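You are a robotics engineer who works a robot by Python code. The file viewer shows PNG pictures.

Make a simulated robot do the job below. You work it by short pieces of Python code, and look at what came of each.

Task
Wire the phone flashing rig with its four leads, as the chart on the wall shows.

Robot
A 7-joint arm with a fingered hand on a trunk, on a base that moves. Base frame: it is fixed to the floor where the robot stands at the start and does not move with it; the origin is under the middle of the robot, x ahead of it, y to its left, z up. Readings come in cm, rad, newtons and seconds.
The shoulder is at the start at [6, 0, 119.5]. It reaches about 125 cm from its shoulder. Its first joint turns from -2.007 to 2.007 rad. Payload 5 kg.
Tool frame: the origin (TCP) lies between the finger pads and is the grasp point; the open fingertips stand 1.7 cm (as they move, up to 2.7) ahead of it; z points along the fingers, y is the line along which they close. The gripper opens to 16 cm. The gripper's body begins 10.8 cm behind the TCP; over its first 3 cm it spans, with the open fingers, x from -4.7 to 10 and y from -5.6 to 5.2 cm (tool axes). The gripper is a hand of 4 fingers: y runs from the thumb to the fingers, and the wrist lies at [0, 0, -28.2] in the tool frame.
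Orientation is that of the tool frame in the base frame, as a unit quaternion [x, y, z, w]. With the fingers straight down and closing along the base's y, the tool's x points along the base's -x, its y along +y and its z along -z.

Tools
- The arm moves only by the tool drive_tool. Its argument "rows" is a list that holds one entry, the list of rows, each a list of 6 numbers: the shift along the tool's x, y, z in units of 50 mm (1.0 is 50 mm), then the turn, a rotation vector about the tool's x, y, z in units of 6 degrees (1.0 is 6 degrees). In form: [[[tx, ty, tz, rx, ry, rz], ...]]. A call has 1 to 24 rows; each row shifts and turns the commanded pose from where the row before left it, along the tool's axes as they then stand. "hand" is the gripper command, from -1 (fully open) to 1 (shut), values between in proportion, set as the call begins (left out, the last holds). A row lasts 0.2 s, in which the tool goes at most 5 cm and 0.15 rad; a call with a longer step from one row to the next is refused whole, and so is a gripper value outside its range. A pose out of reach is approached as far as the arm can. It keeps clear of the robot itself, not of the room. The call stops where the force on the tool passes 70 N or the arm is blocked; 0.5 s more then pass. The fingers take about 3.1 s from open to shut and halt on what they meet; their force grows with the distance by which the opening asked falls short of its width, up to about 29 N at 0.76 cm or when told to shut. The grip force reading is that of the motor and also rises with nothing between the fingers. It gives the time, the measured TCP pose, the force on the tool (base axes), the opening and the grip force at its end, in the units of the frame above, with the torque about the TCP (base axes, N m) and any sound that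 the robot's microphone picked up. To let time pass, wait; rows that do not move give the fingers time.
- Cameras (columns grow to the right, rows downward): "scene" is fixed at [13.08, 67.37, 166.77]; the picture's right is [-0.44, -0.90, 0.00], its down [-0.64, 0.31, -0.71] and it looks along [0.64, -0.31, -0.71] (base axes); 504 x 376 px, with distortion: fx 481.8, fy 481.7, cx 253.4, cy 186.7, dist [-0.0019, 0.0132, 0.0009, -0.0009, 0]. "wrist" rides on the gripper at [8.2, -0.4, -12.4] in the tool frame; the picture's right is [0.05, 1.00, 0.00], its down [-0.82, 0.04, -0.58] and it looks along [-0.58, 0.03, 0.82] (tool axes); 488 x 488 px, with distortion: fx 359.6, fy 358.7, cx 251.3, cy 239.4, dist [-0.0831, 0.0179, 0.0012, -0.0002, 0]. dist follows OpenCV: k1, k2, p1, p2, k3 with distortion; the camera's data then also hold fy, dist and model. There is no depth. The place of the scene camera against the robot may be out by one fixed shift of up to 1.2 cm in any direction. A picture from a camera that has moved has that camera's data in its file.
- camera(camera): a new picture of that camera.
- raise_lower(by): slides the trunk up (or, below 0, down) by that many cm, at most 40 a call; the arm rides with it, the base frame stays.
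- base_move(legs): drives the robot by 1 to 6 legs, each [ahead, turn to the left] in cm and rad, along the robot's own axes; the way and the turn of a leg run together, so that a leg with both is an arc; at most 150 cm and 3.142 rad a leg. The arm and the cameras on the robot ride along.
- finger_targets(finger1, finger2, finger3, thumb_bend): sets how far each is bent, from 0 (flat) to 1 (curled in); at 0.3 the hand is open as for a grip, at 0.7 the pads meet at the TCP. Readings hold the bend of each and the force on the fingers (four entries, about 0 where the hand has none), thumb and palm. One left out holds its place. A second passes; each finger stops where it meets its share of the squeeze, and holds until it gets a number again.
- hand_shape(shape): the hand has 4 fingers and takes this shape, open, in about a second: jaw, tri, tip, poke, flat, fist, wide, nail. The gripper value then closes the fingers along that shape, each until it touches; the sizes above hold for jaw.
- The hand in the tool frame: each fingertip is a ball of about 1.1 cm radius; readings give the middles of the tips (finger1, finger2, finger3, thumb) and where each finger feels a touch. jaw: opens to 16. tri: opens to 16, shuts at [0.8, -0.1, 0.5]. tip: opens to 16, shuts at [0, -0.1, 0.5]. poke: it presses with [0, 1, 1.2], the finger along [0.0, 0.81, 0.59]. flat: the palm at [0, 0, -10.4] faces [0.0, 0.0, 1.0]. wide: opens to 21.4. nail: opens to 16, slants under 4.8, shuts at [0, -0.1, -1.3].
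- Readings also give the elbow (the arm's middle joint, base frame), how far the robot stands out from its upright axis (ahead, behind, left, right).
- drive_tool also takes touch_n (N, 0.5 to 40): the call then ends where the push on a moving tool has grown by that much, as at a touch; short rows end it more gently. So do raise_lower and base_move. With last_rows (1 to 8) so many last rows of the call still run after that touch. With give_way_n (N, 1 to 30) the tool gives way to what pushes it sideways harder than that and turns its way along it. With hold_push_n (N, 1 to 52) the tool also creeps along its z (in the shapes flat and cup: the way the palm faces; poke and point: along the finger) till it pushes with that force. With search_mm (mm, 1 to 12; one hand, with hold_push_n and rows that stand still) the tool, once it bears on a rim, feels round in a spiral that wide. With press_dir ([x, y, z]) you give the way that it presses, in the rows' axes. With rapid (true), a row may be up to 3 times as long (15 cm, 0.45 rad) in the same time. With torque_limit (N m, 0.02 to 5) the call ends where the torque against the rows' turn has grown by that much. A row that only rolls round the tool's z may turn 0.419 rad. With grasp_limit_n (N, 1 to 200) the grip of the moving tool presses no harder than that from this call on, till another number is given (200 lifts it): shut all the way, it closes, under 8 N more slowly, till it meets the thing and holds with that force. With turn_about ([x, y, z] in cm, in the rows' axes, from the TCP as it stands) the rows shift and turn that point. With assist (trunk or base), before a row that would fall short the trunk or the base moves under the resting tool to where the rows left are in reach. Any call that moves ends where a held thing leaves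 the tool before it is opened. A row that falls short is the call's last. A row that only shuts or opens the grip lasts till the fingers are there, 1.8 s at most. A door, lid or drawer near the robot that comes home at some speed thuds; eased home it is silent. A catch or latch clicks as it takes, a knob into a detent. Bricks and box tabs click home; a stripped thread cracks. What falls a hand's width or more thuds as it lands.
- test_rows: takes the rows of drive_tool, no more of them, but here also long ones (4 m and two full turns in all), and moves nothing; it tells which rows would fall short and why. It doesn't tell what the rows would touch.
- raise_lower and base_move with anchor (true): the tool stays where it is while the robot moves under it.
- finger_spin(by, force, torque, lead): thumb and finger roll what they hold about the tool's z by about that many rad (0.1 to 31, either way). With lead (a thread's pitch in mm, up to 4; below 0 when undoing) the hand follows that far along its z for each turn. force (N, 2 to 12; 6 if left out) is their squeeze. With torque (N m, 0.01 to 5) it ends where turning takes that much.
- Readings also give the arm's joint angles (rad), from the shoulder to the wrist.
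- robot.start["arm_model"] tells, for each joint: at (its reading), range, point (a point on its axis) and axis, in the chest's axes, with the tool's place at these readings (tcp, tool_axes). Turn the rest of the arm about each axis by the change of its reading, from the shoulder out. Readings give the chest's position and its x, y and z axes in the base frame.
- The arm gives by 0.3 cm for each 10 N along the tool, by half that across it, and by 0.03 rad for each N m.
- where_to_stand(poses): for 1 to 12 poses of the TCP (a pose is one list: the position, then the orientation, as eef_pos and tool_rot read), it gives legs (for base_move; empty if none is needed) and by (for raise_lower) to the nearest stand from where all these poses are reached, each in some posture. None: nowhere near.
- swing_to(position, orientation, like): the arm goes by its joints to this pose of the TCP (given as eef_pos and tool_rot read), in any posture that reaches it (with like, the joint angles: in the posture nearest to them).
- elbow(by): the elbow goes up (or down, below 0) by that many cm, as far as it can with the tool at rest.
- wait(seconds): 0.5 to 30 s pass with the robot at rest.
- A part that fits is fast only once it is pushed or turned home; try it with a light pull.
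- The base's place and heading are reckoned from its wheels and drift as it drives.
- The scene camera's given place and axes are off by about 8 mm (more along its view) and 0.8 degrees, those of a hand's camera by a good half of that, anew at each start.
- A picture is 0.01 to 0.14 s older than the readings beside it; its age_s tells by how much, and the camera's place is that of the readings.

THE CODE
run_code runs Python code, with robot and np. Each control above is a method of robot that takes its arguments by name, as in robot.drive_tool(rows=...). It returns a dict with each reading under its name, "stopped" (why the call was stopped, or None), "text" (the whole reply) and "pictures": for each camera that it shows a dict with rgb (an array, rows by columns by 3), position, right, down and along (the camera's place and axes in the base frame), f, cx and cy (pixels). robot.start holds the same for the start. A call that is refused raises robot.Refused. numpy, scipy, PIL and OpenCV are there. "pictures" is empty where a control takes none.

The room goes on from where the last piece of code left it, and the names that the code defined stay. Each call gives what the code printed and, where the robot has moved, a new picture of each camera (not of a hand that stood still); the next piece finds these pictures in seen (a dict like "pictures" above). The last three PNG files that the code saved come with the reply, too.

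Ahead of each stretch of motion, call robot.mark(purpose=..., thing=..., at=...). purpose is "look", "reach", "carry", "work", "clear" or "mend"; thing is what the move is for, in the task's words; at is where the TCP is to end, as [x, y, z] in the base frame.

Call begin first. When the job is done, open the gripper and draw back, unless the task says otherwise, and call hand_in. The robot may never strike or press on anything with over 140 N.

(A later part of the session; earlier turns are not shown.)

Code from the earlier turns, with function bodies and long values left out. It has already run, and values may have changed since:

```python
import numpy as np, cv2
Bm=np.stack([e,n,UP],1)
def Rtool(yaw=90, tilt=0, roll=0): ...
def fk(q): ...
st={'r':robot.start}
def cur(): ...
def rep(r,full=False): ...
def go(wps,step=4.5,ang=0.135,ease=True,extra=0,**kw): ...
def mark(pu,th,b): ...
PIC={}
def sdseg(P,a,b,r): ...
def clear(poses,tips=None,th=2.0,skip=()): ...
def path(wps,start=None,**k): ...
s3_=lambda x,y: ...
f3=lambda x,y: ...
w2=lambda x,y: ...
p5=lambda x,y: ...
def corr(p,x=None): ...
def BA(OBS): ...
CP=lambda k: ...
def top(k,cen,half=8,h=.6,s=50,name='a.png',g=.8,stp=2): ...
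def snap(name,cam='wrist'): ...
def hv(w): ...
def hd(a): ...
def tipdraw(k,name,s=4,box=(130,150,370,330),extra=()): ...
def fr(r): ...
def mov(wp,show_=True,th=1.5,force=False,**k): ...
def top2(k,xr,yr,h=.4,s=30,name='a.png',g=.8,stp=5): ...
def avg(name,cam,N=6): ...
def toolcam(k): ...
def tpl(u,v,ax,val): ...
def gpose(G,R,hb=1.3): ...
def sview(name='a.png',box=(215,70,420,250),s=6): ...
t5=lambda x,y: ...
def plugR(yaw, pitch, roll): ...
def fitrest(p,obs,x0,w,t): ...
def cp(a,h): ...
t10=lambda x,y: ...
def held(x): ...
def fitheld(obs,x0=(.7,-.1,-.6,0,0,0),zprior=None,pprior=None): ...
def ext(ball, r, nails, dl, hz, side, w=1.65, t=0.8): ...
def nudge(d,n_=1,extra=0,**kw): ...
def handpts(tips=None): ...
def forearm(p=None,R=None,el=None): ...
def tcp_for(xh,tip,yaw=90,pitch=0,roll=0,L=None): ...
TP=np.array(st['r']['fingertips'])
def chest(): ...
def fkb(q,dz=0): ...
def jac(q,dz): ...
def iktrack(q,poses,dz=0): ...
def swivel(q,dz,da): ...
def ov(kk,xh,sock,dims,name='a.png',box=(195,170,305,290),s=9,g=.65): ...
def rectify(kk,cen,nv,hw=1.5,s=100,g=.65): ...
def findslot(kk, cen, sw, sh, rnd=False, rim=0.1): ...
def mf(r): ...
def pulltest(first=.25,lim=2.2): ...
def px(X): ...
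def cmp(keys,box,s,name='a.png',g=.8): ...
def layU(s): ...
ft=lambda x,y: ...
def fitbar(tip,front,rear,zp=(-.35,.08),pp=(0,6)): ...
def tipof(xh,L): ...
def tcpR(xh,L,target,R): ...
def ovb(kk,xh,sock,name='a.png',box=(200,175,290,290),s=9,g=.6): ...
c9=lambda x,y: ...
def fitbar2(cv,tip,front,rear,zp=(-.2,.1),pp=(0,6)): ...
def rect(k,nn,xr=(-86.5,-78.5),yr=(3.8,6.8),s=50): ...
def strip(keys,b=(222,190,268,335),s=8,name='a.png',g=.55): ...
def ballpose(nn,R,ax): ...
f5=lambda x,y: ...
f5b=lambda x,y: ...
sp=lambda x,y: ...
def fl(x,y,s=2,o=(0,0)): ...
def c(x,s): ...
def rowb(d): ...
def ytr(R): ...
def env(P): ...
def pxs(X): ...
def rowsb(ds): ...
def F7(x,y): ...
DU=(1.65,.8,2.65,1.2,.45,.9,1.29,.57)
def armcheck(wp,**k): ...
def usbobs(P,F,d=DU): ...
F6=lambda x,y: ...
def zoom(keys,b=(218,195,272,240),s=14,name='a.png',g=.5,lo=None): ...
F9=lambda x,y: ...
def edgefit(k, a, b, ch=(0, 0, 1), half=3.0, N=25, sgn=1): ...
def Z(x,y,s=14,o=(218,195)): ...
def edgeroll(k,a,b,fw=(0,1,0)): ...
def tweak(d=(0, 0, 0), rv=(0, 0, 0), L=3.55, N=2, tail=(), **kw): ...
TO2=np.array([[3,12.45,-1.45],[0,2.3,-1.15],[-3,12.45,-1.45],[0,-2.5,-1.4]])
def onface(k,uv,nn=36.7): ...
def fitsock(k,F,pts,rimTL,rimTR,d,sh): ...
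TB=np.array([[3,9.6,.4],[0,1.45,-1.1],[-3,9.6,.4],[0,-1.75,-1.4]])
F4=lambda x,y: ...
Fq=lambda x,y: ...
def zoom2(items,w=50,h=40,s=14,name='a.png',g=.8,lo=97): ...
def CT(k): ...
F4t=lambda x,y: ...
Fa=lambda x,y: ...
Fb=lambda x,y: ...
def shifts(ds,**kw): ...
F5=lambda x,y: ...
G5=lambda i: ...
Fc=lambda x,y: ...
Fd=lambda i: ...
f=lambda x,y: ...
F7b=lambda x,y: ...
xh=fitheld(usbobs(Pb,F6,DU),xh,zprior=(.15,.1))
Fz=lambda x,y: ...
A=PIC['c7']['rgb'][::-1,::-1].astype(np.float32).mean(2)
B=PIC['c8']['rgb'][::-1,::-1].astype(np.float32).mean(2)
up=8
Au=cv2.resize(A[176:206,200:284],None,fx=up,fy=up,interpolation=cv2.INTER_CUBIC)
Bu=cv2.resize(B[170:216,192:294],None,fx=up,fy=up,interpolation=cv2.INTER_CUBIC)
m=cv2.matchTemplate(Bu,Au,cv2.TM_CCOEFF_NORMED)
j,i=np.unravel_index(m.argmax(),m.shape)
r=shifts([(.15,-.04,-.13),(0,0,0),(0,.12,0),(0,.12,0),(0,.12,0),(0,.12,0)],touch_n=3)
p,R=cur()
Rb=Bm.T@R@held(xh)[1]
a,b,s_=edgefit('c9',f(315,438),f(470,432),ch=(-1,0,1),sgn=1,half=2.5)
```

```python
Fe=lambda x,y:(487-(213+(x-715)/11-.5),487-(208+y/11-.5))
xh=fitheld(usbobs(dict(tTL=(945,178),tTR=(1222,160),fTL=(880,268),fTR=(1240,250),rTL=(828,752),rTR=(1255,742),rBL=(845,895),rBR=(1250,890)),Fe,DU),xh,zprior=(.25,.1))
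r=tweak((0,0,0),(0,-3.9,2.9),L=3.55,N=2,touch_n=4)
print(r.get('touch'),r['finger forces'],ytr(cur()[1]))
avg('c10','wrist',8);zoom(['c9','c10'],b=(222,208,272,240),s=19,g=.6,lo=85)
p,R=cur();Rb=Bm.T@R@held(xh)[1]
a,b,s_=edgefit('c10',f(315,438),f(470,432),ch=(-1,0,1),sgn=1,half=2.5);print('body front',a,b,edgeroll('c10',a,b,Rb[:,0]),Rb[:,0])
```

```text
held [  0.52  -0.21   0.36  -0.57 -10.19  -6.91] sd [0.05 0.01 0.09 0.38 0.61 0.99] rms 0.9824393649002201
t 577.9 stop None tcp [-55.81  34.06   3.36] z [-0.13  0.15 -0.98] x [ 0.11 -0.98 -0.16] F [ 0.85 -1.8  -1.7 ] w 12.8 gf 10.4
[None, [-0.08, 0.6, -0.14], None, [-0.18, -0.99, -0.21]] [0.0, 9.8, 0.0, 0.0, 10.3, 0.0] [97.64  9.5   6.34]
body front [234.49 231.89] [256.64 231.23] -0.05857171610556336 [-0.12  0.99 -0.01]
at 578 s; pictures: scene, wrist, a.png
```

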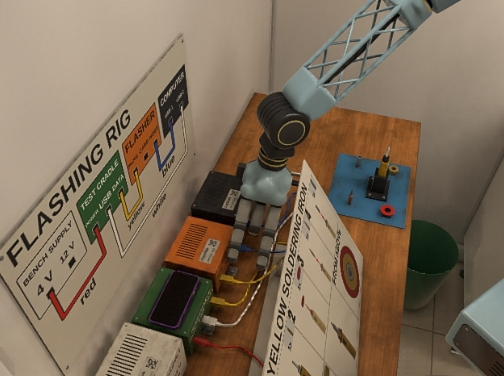

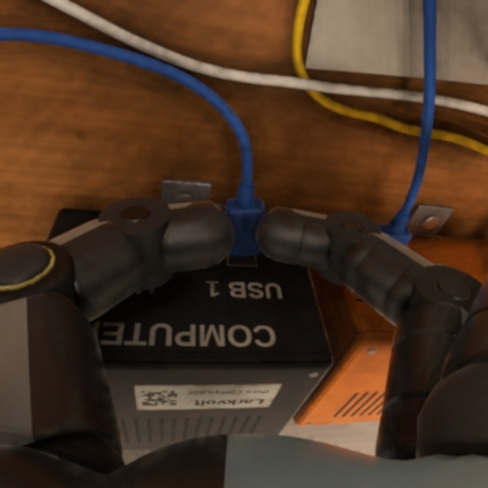

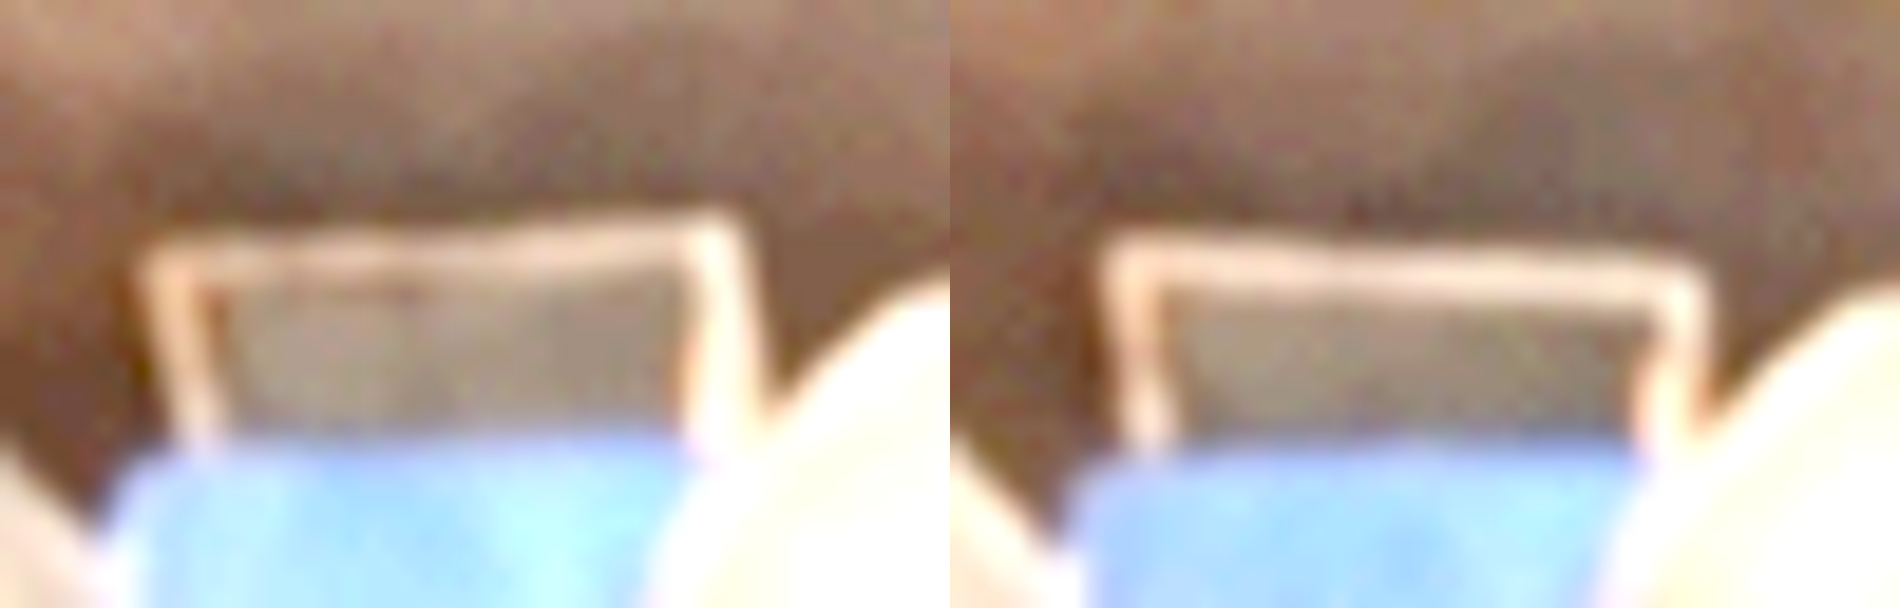

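```python
r=shifts([(.01,.12,-.05),(-.01,.12,0),(-.01,.12,0),(-.01,.12,0),(0,0,0),(0,0,0)],touch_n=6)
print(r.get('touch'),r['finger forces'])
avg('c11','wrist',8);zoom(['c10','c11'],b=(213,208,278,305),s=11,g=.6,lo=97)
```

```text
t 579.4 stop None tcp [-55.64  34.26   3.36] z [-0.13  0.15 -0.98] x [ 0.11 -0.98 -0.16] F [-1.41 -3.63  0.  ] w 12.77 gf 9.2
[None, [-0.14, 0.68, -0.09], None, [0.22, -0.89, -0.18]] [0.0, 10.2, 0.0, 0.0, 8.4, 0.0]
at 579 s; pictures: scene, wrist, a.png
```

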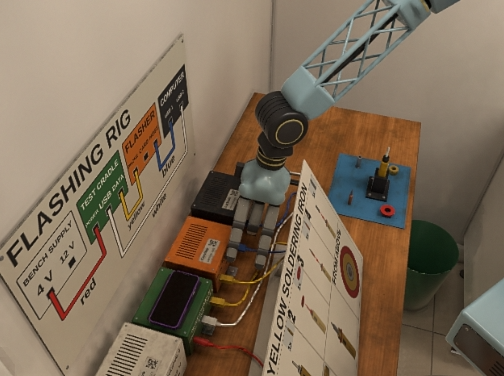

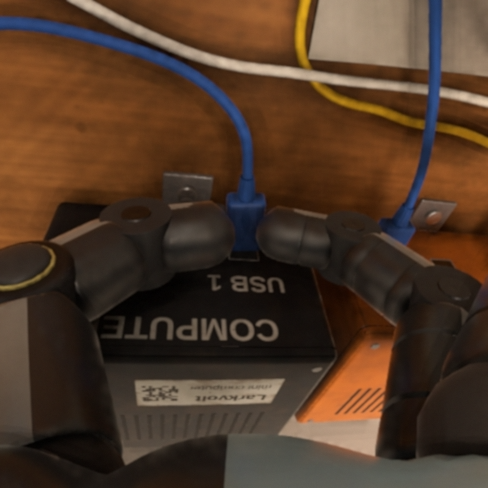

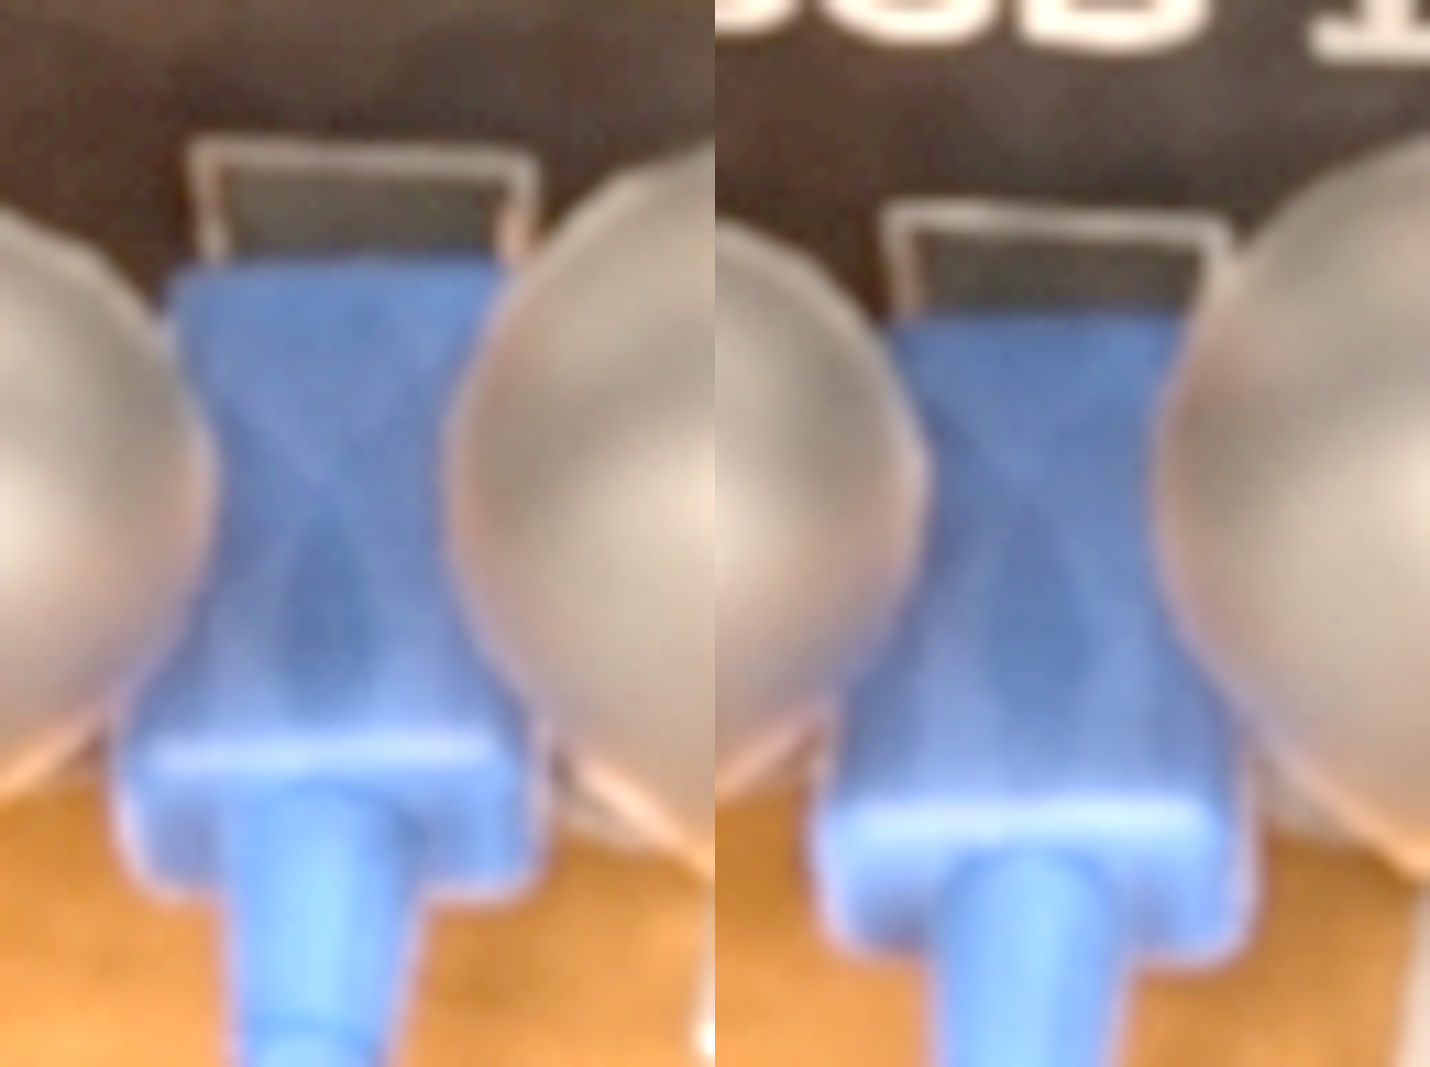

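```python
r=shifts([(-.03,-.06,0),(0,0,0),(0,0,0),(0,0,0)],hand=1,grasp_limit_n=29);print(r.get('touch'),r['fingertips'],r['finger forces'])
r=robot.finger_targets(finger1=0,finger3=0);rep(r);print(r.get('touch'),r['fingertips'],r['finger forces'])
avg('c12','wrist',8);zoom(['c11','c12'],b=(213,208,278,305),s=11,g=.6,lo=97)
```

```text
t 580.6 stop None tcp [-55.62  34.24   3.4 ] z [-0.13  0.15 -0.98] x [ 0.12 -0.98 -0.17] F [ 0.49 -1.86  1.9 ] w 0.45 gf 29.2
[None, [0.13, 0.73, -0.15], [-4.04, 8.98, -2.25], [-0.06, -0.88, 0.0]] [[3.02, 10.39, 0.08], [-0.03, 1.38, -0.97], [-3.01, 10.71, -0.26], [0.05, -1.73, -1.38]] [0.0, 21.6, 2.2, 0.0, 23.0, 0.0]
t 581.5 stop None tcp [-55.63  34.25   3.4 ] z [-0.13  0.15 -0.98] x [ 0.11 -0.98 -0.17] F [ 0.53 -0.87  1.8 ] w 13.1 gf 24.6
[None, [-0.02, 0.72, -0.21], None, [-0.04, -0.9, -0.09]] [[3.0, 12.5, -1.53], [-0.03, 1.38, -0.97], [-2.93, 11.8, -0.94], [0.05, -1.73, -1.38]] [0.0, 25.0, 0.1, 0.0, 24.7, 0.0]
at 582 s; pictures: scene, wrist, a.png
```

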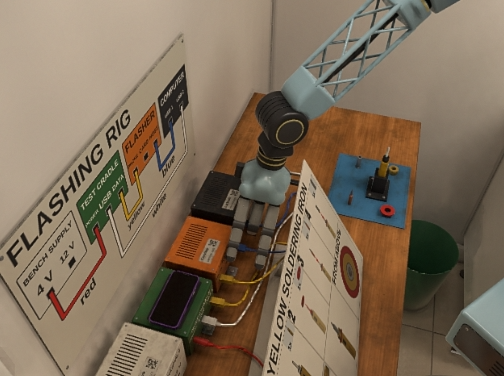

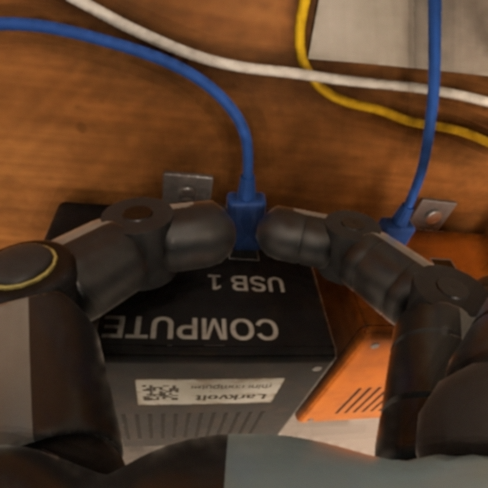

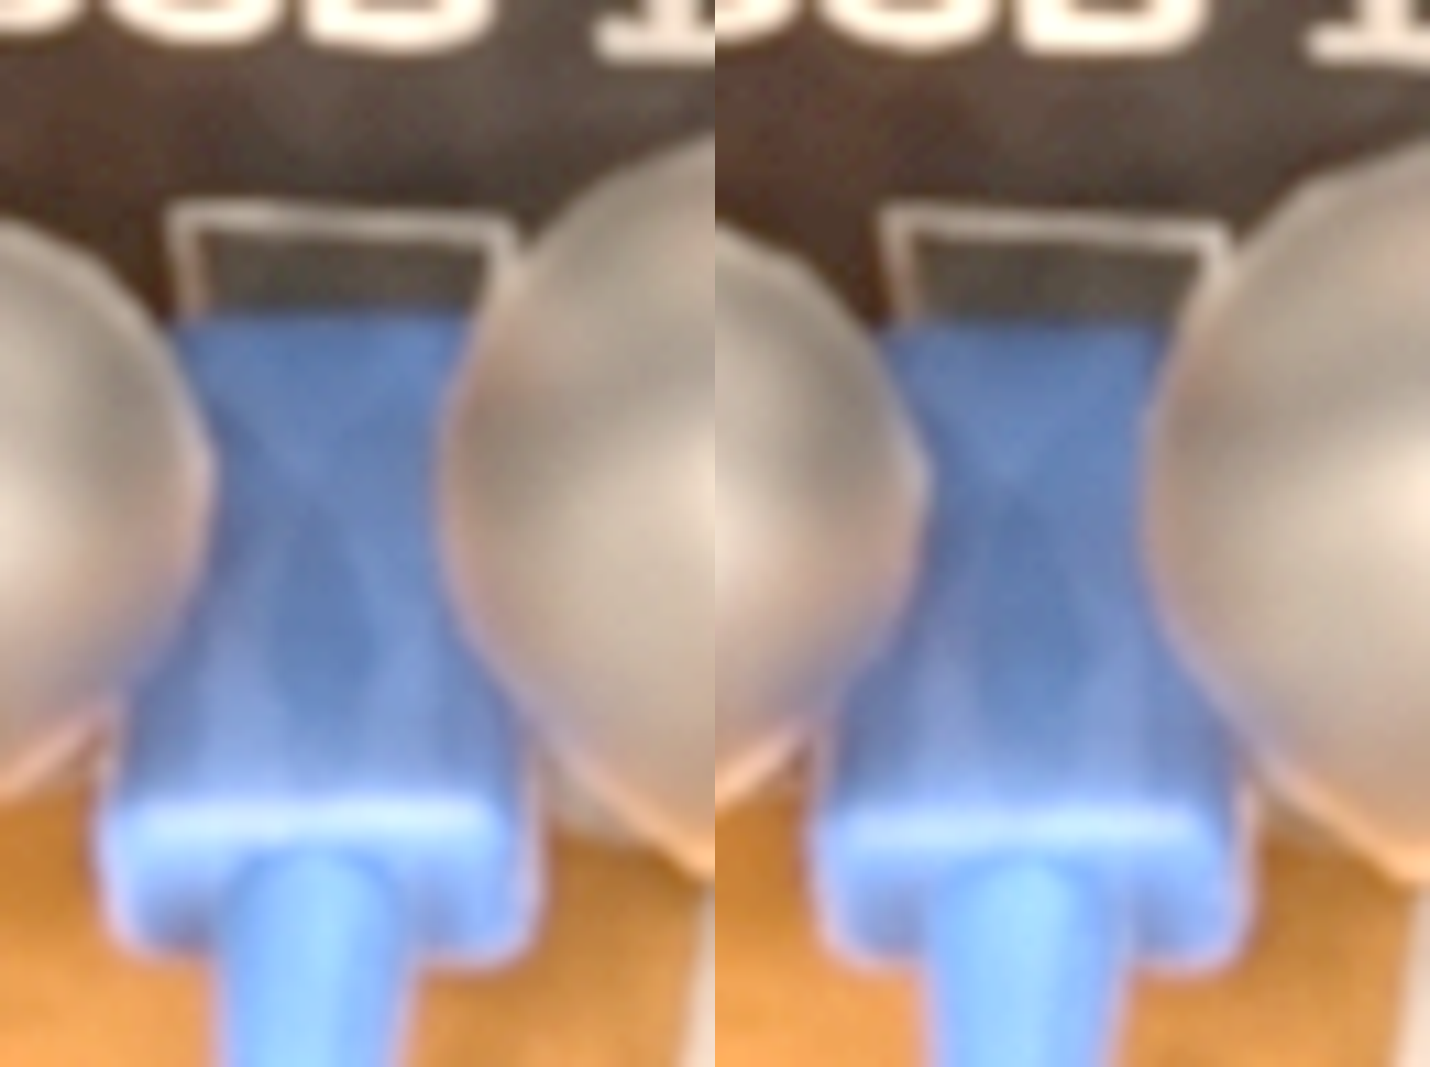

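```python
xh[0]=.85;xh[2]=.3
r=tweak((0,.1,.04),(0,0,.7),L=3.55,N=1,tail=[(-.015,.17,0)]*3+[(0,0,0)]*2,touch_n=11)
print(r.get('touch'),r['finger forces'],r['fingertips'])
avg('c13','wrist',8);zoom(['c12','c13'],b=(213,208,278,305),s=11,g=.6,lo=97)
```

```text
t 583.0 stop stopped in row 5: the force on the tool changed by as much as was asked; the commanded pose now lies on the row's line, as far along as the tool got tcp [-55.78  34.44   3.41] z [-0.13  0.15 -0.98] x [ 0.12 -0.98 -0.16] F [ 1.13 -1.81  0.7 ] w 13.16 gf 25.1
[None, [0.0, 0.69, -0.14], None, [0.02, -0.91, -0.07]] [0.0, 24.6, 0.0, 0.0, 24.8, 0.1] [[3.04, 12.62, -1.62], [-0.03, 1.38, -0.97], [-2.99, 12.27, -1.32], [0.05, -1.73, -1.38]]
at 583 s; pictures: scene, wrist, a.png
```

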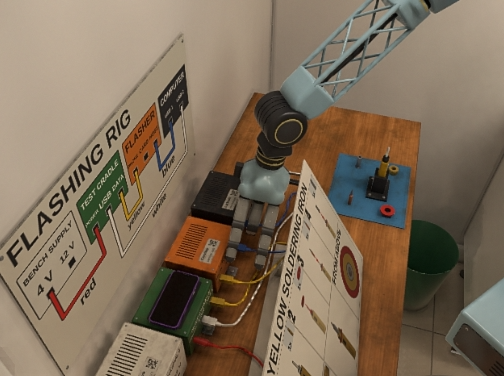

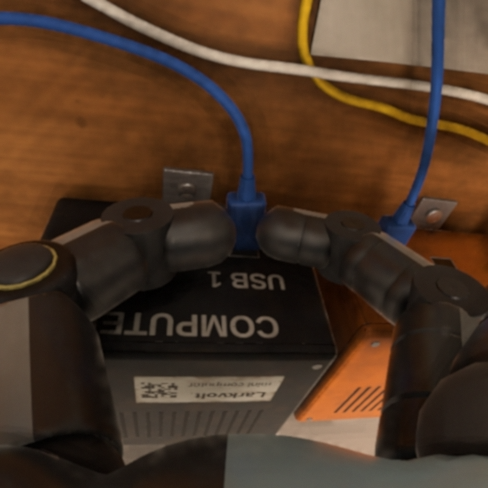

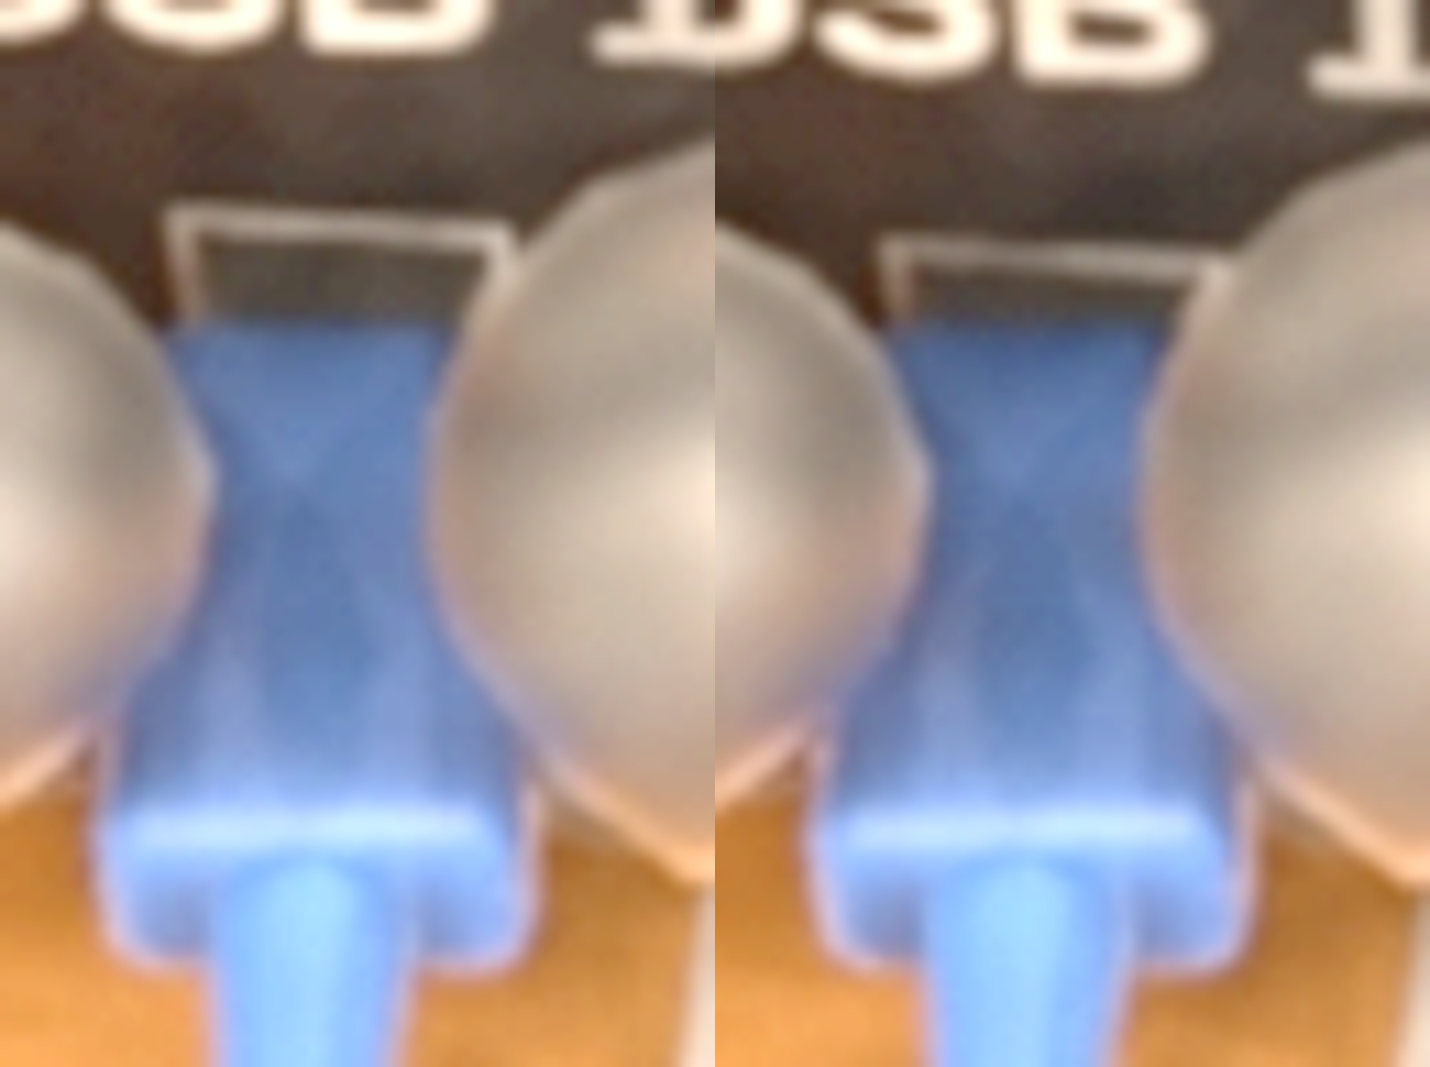

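```python
mark('work','blue plug in USB 1: let go to press it home from behind',cur()[0])
r=shifts([(0,-.03,0),(0,0,0),(0,0,0),(0,0,0)],hand=hv(2.3))
print(r.get('touch'),r['fingertips'],r['finger forces'])
avg('c14','wrist',6);strip(['c13','c14'],(190,190,300,335),7,g=.6)
```

```text
t 585.0 stop None tcp [-55.78  34.45   3.39] z [-0.13  0.15 -0.98] x [ 0.12 -0.98 -0.17] F [ 0.41 -0.44 -1.  ] w 2.05 gf 0.1
None [[3.03, 12.54, -1.57], [0.03, 2.22, -1.04], [-3.02, 12.37, -1.53], [-0.01, -2.4, -1.38]] [0.0, 0.0, 0.0, 0.0, 0.0, 0.0]
at 585 s; pictures: scene, wrist, a.png
```

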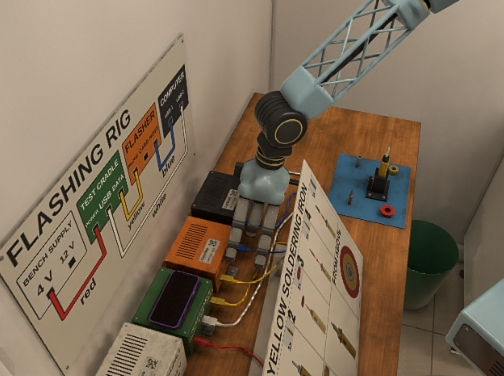

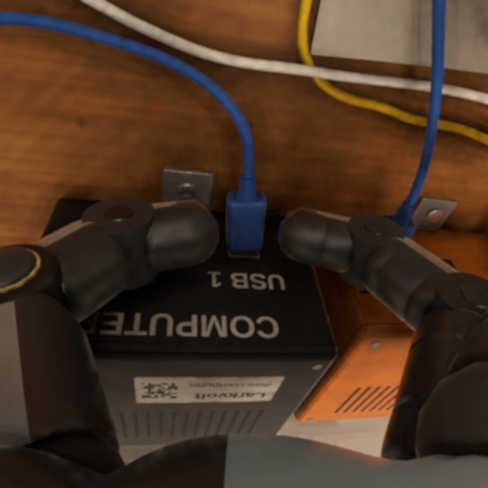

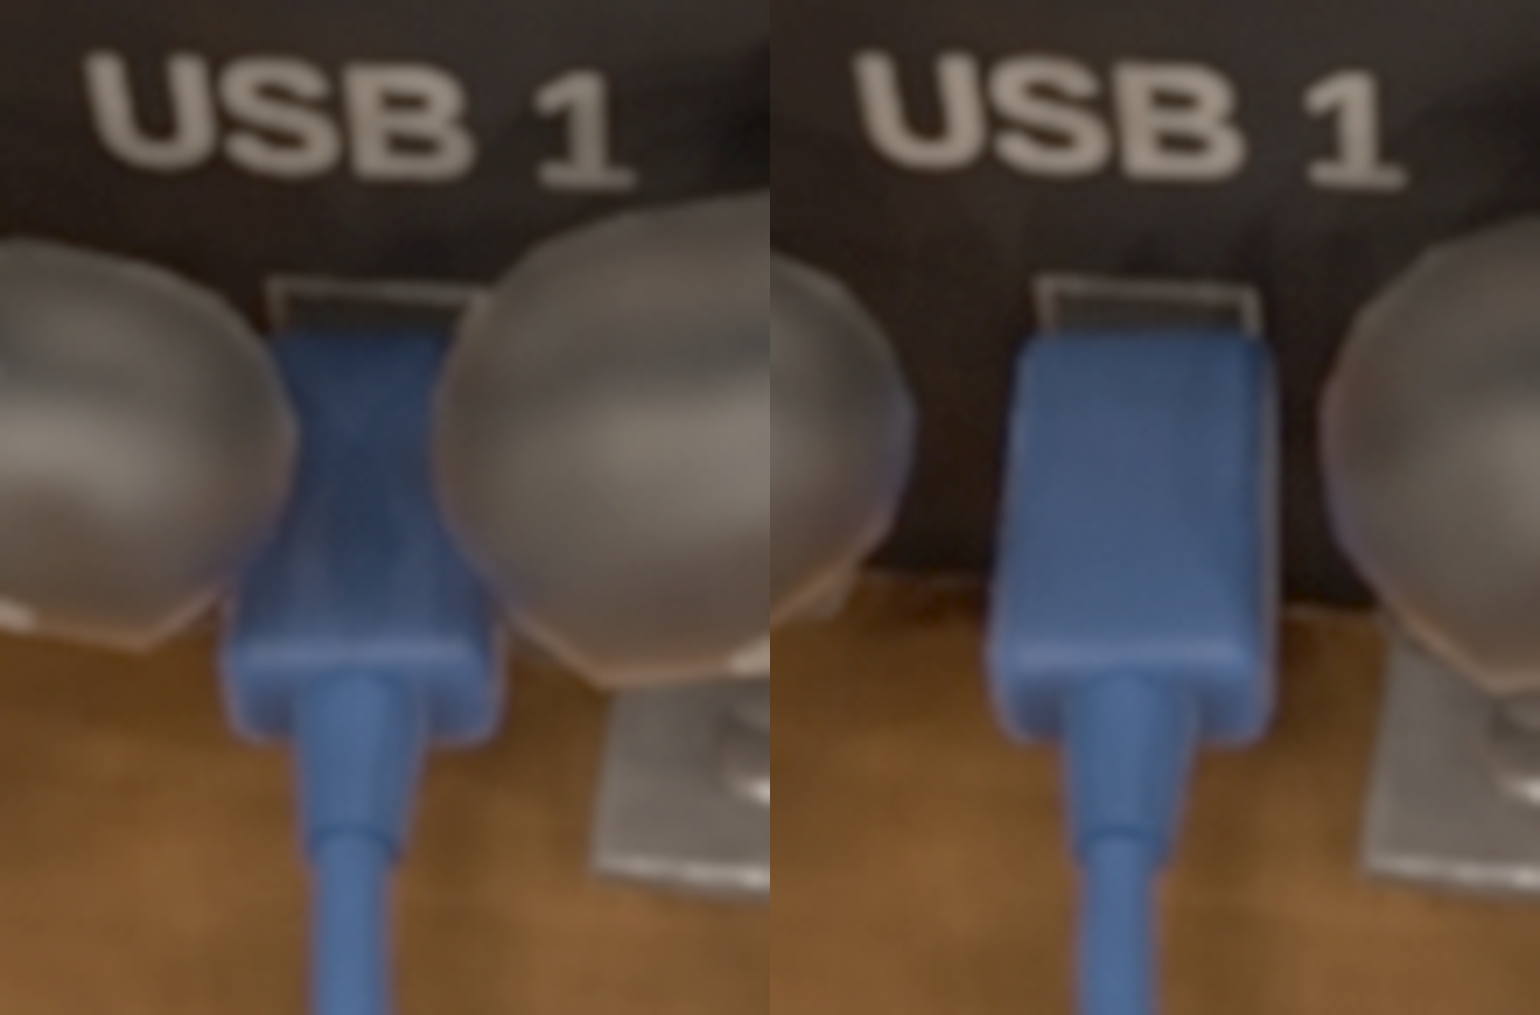

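```python
S_,o_,R_=fitsock('c14',F7,dict(fTL=(1018,335),fTR=(1268,332),rTL=(988,652),rTR=(1272,655),rBL=(1000,742),rBR=(1272,745)),(1032,273),(1260,287),DU,.57)
ax=o_-R_[:,0]*.95;res=[]
for yw in(92,94,96,98):
  for ti in(-2,2,6):
    for ro in(8,12,16,20,24):
        Rs=Rtool(yw,ti,ro);ps=ballpose(o_[1]-.95,Rs,ax);pe=ballpose(o_[1]-.95+.7,Rs,np.array([S_[0],0,3.07]))
        c1=clear([(ps,Rs)],tips=TB,th=3);c2=clear([(ps,Rs),(pe,Rs)],tips=TP,th=3);c3=clear([(ps,Rs)],tips=TO2,th=3)
        al={**{k+'B':v for k,v in c1.items()},**{k+'P':v for k,v in c2.items()},**{k+'O':v for k,v in c3.items()}}
        m=min(al.items(),key=lambda kv:kv[1][0]);res.append((m[1][0],yw,ti,ro,sorted([(v[0],k,v[1]) for k,v in al.items()])[:4]))
res.sort(key=lambda x:-x[0])
for x in res[:14]: print(x)
```

```text
slot [-55.96  36.7    2.81] yaw,pitch,gap [98.    0.89  0.51  0.01 -0.  ] rear [-55.51  33.57   2.76] rms 0.5536068195138854
(0.75, 98, 6, 16, [(0.75, 'pHOSTB', 'f3'), (0.94, 'flasherP', 'f3'), (1.02, 'tableO', 'th'), (1.13, 'flasherB', 'f3')])
(0.74, 98, 2, 20, [(0.74, 'tableO', 'th'), (0.95, 'flasherP', 'f3'), (0.96, 'flasherB', 'f3'), (0.99, 'tableB', 'th')])
(0.73, 98, 6, 20, [(0.73, 'tableO', 'th'), (0.99, 'tableB', 'th'), (1.0, 'flasherP', 'f3'), (1.07, 'pHOSTB', 'f3')])
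(0.64, 98, -2, 20, [(0.64, 'computerP', 'th'), (0.74, 'tableO', 'th'), (0.78, 'flasherB', 'f3'), (0.84, 'flasherP', 'f3')])
(0.62, 98, 2, 16, [(0.62, 'pHOSTB', 'f3'), (0.83, 'flasherP', 'f3'), (0.97, 'flasherB', 'f3'), (1.02, 'tableO', 'th')])
(0.6, 96, 6, 20, [(0.6, 'flasherP', 'f3'), (0.73, 'tableO', 'th'), (0.84, 'flasherB', 'f3'), (0.99, 'tableB', 'th')])
(0.55, 96, 6, 16, [(0.55, 'flasherP', 'f3'), (0.71, 'pHOSTB', 'f3'), (0.86, 'flasherB', 'f3'), (1.02, 'tableO', 'th')])
(0.54, 96, 2, 20, [(0.54, 'flasherP', 'f3'), (0.72, 'flasherB', 'f3'), (0.74, 'tableO', 'th'), (0.94, 'pHOSTB', 'f3')])
(0.51, 98, -2, 16, [(0.51, 'pHOSTB', 'f3'), (0.67, 'flasherP', 'f3'), (0.7, 'computerP', 'th'), (0.74, 'flasherB', 'f3')])
(0.48, 96, -2, 20, [(0.48, 'flasherP', 'f3'), (0.54, 'flasherB', 'f3'), (0.74, 'tableO', 'th'), (0.8, 'computerB', 'f3')])
(0.46, 96, 2, 16, [(0.46, 'flasherP', 'f3'), (0.58, 'pHOSTB', 'f3'), (0.71, 'flasherB', 'f3'), (1.02, 'tableO', 'th')])
(0.42, 94, 2, 24, [(0.42, 'tableO', 'th'), (0.46, 'flasherB', 'f3'), (0.49, 'flasherP', 'f3'), (0.72, 'tableB', 'th')])
(0.42, 94, 6, 24, [(0.42, 'tableO', 'th'), (0.49, 'flasherB', 'f3'), (0.64, 'flasherP', 'f3'), (0.72, 'tableB', 'th')])
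(0.42, 96, -2, 24, [(0.42, 'tableO', 'th'), (0.61, 'flasherB', 'f3'), (0.7, 'flasherP', 'f3'), (0.72, 'tableB', 'th')])
at 585 s; pictures: none, as the robot has not moved
```

```python
o_=np.array([-55.5,33.62,2.88]);ax=o_-R_[:,0]*.98
Rs=Rtool(96.5,5,17);ps=ballpose(o_[1]-.98,Rs,ax)
R1=Rtool(97.8,8,8);p1=ballpose(33.2,R1,np.array([-55.45,0,4.1]))
R2=Rtool(97,6,13);p2=ballpose(32.65,R2,np.array([-55.37,0,3.4]))
print(ps,clear(path([(p1,R1),(p2,R2),(ps,Rs)],step=1.),tips=TO2),armcheck([(p1,R1),(p2,R2),(ps,Rs)])[0])
mark('reach','blue plug in USB 1',ps)
r=go([(p1,R1),(p2,R2),(ps,Rs)],step=1.,ang=.09,touch_n=3)
print(r.get('touch'),r['fingertips'],r['finger forces'])
avg('c15','wrist',6);strip(['y12','ph8','c15'],(200,150,300,300),5,g=.6)
```

```text
[-55.88  32.69   1.72] {'flasher': (0.19, 'f3', 0), 'computer': (0.59, 'th', 0), 'pHOST': (1.74, 'f2', 0), 'table': (1.09, 'th', 12)} [3.9, 4.3, 5.5]
t 586.7 stop None tcp [-55.78  32.67   1.71] z [-0.3   0.05 -0.95] x [ 0.09 -0.99 -0.08] F [-0.02 -0.57 -0.2 ] w 2.05 gf 0.1
None [[3.03, 12.54, -1.57], [0.03, 2.22, -1.04], [-3.02, 12.37, -1.53], [-0.01, -2.4, -1.38]] [0.0, 0.1, 0.0, 0.0, 0.0, 0.0]
at 587 s; pictures: scene, wrist, a.png
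```

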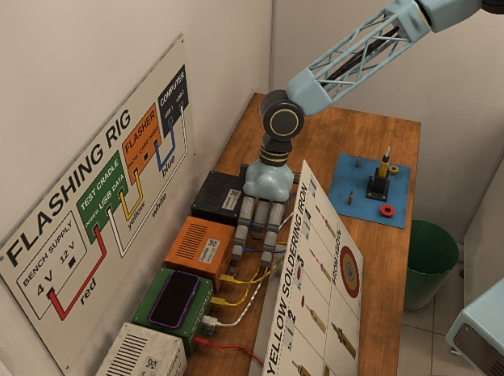

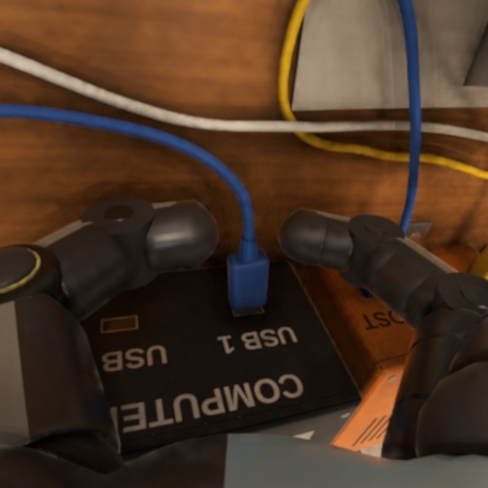

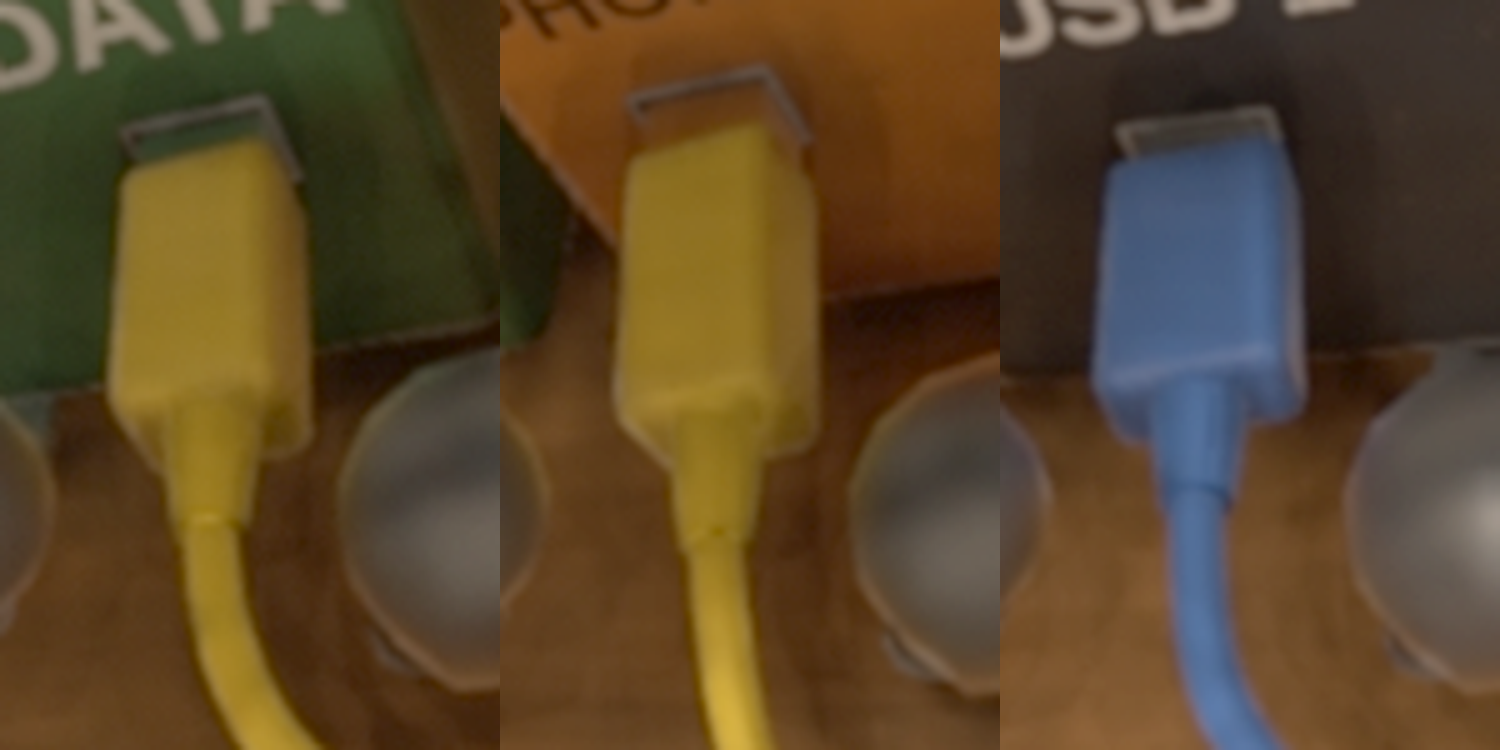

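```python
S2,o2,R2_=fitsock('c15',G5(2),dict(fTL=(1110,160),fTR=(1270,135),rTL=(1093,380),rTR=(1272,350),rBL=(1120,445),rBR=(1307,412)),(1117,124),(1272,104),DU,.57)
p,R=cur();print('rear in tool',(Bm.T@R).T@(o2-p),'ball',p+Bm.T@R@[0,-.15,-1.25])
x_=fitheld(usbobs(dict(fTL=(1110,160),fTR=(1270,135),rTL=(1093,380),rTR=(1272,350),rBL=(1120,445),rBR=(1307,412)),G5(2),DU),(-1,-.1,-1.2,0,-5,-17))
```

```text
slot [-56.03  36.7    2.94] yaw,pitch,gap [96.86  3.17  0.37 -0.01 -0.02] rear [-55.68  33.71   2.76] rms 1.2121718202078207
rear in tool [-1.11  0.1  -0.98] ball [-55.26  32.62   2.86]
held [ -1.63   0.05  -0.44   1.5   -0.21 -17.54] sd [0.11 0.01 0.14 0.56 1.   1.11] rms 0.8996324992404782
at 587 s; pictures: none, as the robot has not moved
```

```python
mark('work','blue plug into USB 1',cur()[0]+[-.5,.7,0])
r=shifts([(-.1,.05,-.03),(0,0,0),(0,0,0),(0,0,0),(0,0,0)],hand=1,grasp_limit_n=14)
print(r.get('touch'),r['fingertips'],r['finger forces'])
r=robot.finger_targets(finger1=0,finger3=0);rep(r);print(r.get('touch'),r['fingertips'],r['finger forces'])
r=shifts([(-.13,.02,.03)]*3+[(0,0,0)]*2,touch_n=6);print(r.get('touch'),r['finger forces'])
avg('c16','wrist',6);strip(['ph10','c15','c16'],(200,150,300,300),5,g=.6)
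```

```text
t 588.2 stop None tcp [-55.95  32.63   1.64] z [-0.3   0.05 -0.95] x [ 0.09 -0.99 -0.08] F [ 0.48 -2.28  0.7 ] w 0.38 gf 11.2
[None, [-0.58, 0.44, -1.44], None, [-0.8, -0.98, -1.54]] [[2.97, 11.54, -0.83], [-0.04, 0.89, -1.34], [-2.97, 11.58, -0.82], [-0.01, -1.56, -1.55]] [0.0, 4.1, 0.0, 0.0, 4.1, 0.1]
t 589.1 stop None tcp [-55.93  32.61   1.64] z [-0.3   0.05 -0.95] x [ 0.09 -0.99 -0.08] F [ 1.6  -2.61 -0.5 ] w 12.88 gf 6.4
[None, [-0.49, 0.35, -1.59], None, [-0.77, -0.78, -1.68]] [[3.0, 12.63, -1.62], [0.04, 0.84, -1.28], [-3.04, 12.59, -1.6], [0.04, -1.56, -1.52]] [0.0, 6.1, 0.1, 0.0, 6.6, 0.1]
t 590.3 stop None tcp [-56.23  32.54   1.71] z [-0.3   0.05 -0.95] x [ 0.08 -0.99 -0.08] F [ 4.3  -5.97 -0.1 ] w 12.99 gf 7.4
[None, [-0.3, 0.18, -1.7], None, [-0.82, -1.01, -1.51]] [0.1, 4.4, 0.0, 0.1, 11.2, 0.0]
at 590 s; pictures: scene, wrist, a.png
```

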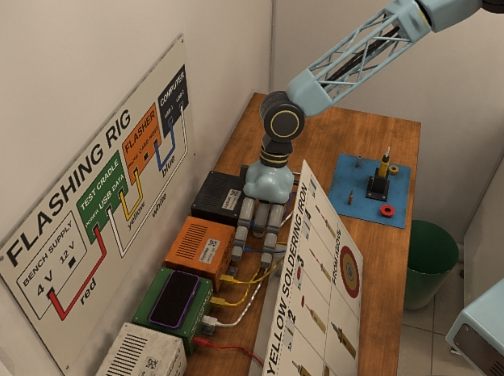

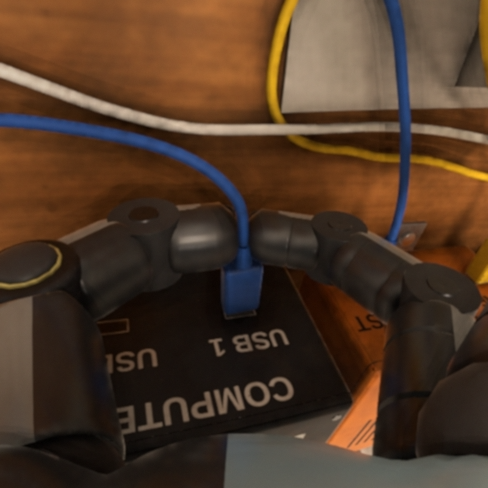

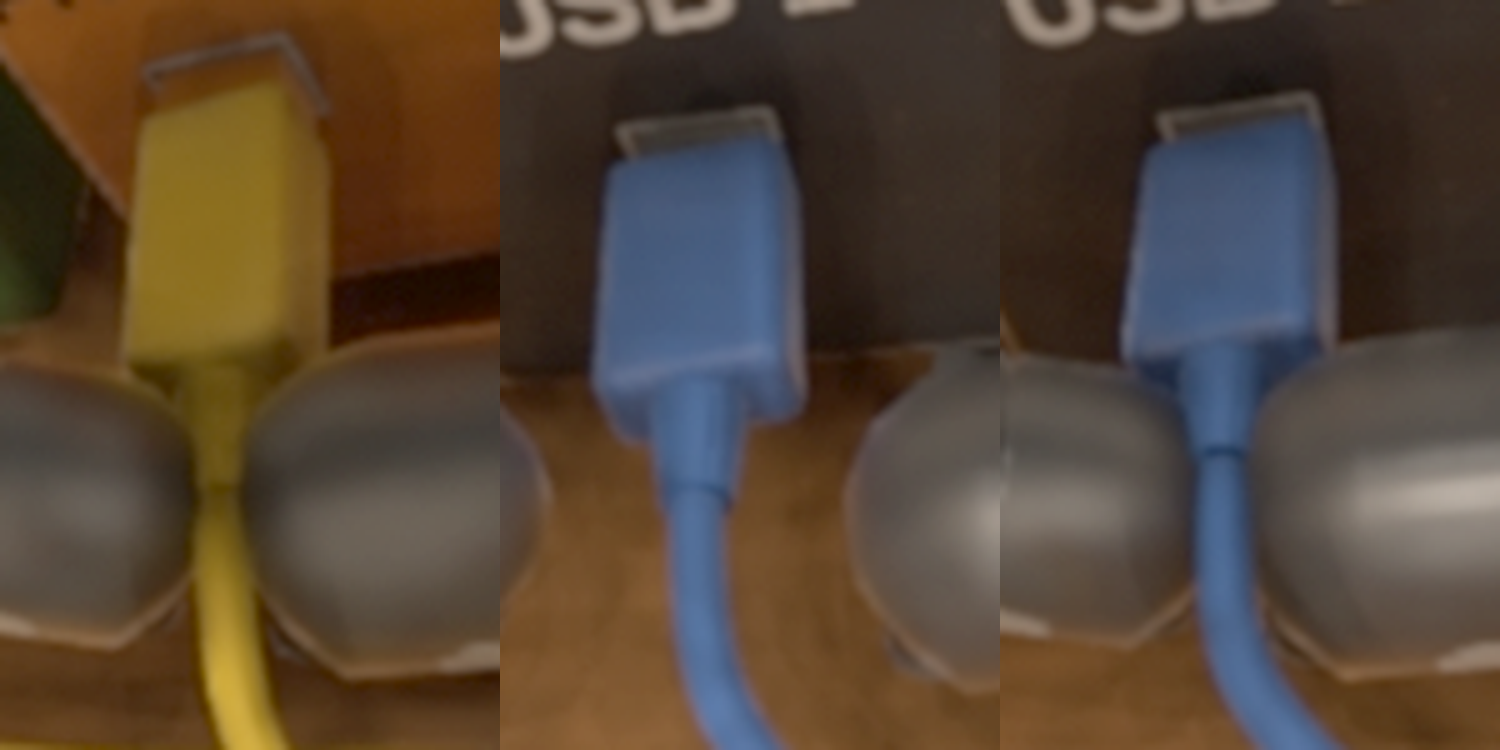

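```python
r=shifts([(-.03,.15,0),(0,.15,0),(0,.15,0),(0,.15,0)],touch_n=11)
print(r.get('touch'),r['finger forces'])
avg('c17','wrist',6);strip(['c16','c17'],(200,150,300,300),6,g=.6)
```

```text
t 592.0 stop stopped in row 4: the force on the tool changed by as much as was asked; the commanded pose now lies on the row's line, as far along as the tool got tcp [-56.1   32.84   1.68] z [-0.3   0.06 -0.95] x [ 0.08 -0.99 -0.08] F [ 2.73 -4.56 -0.7 ] w 13.0 gf 6.8
[None, [-0.19, 0.08, -1.73], None, [-0.72, -1.08, -1.76]] [0.1, 4.5, 0.0, 0.0, 9.1, 0.0]
at 592 s; pictures: scene, wrist, a.png
```

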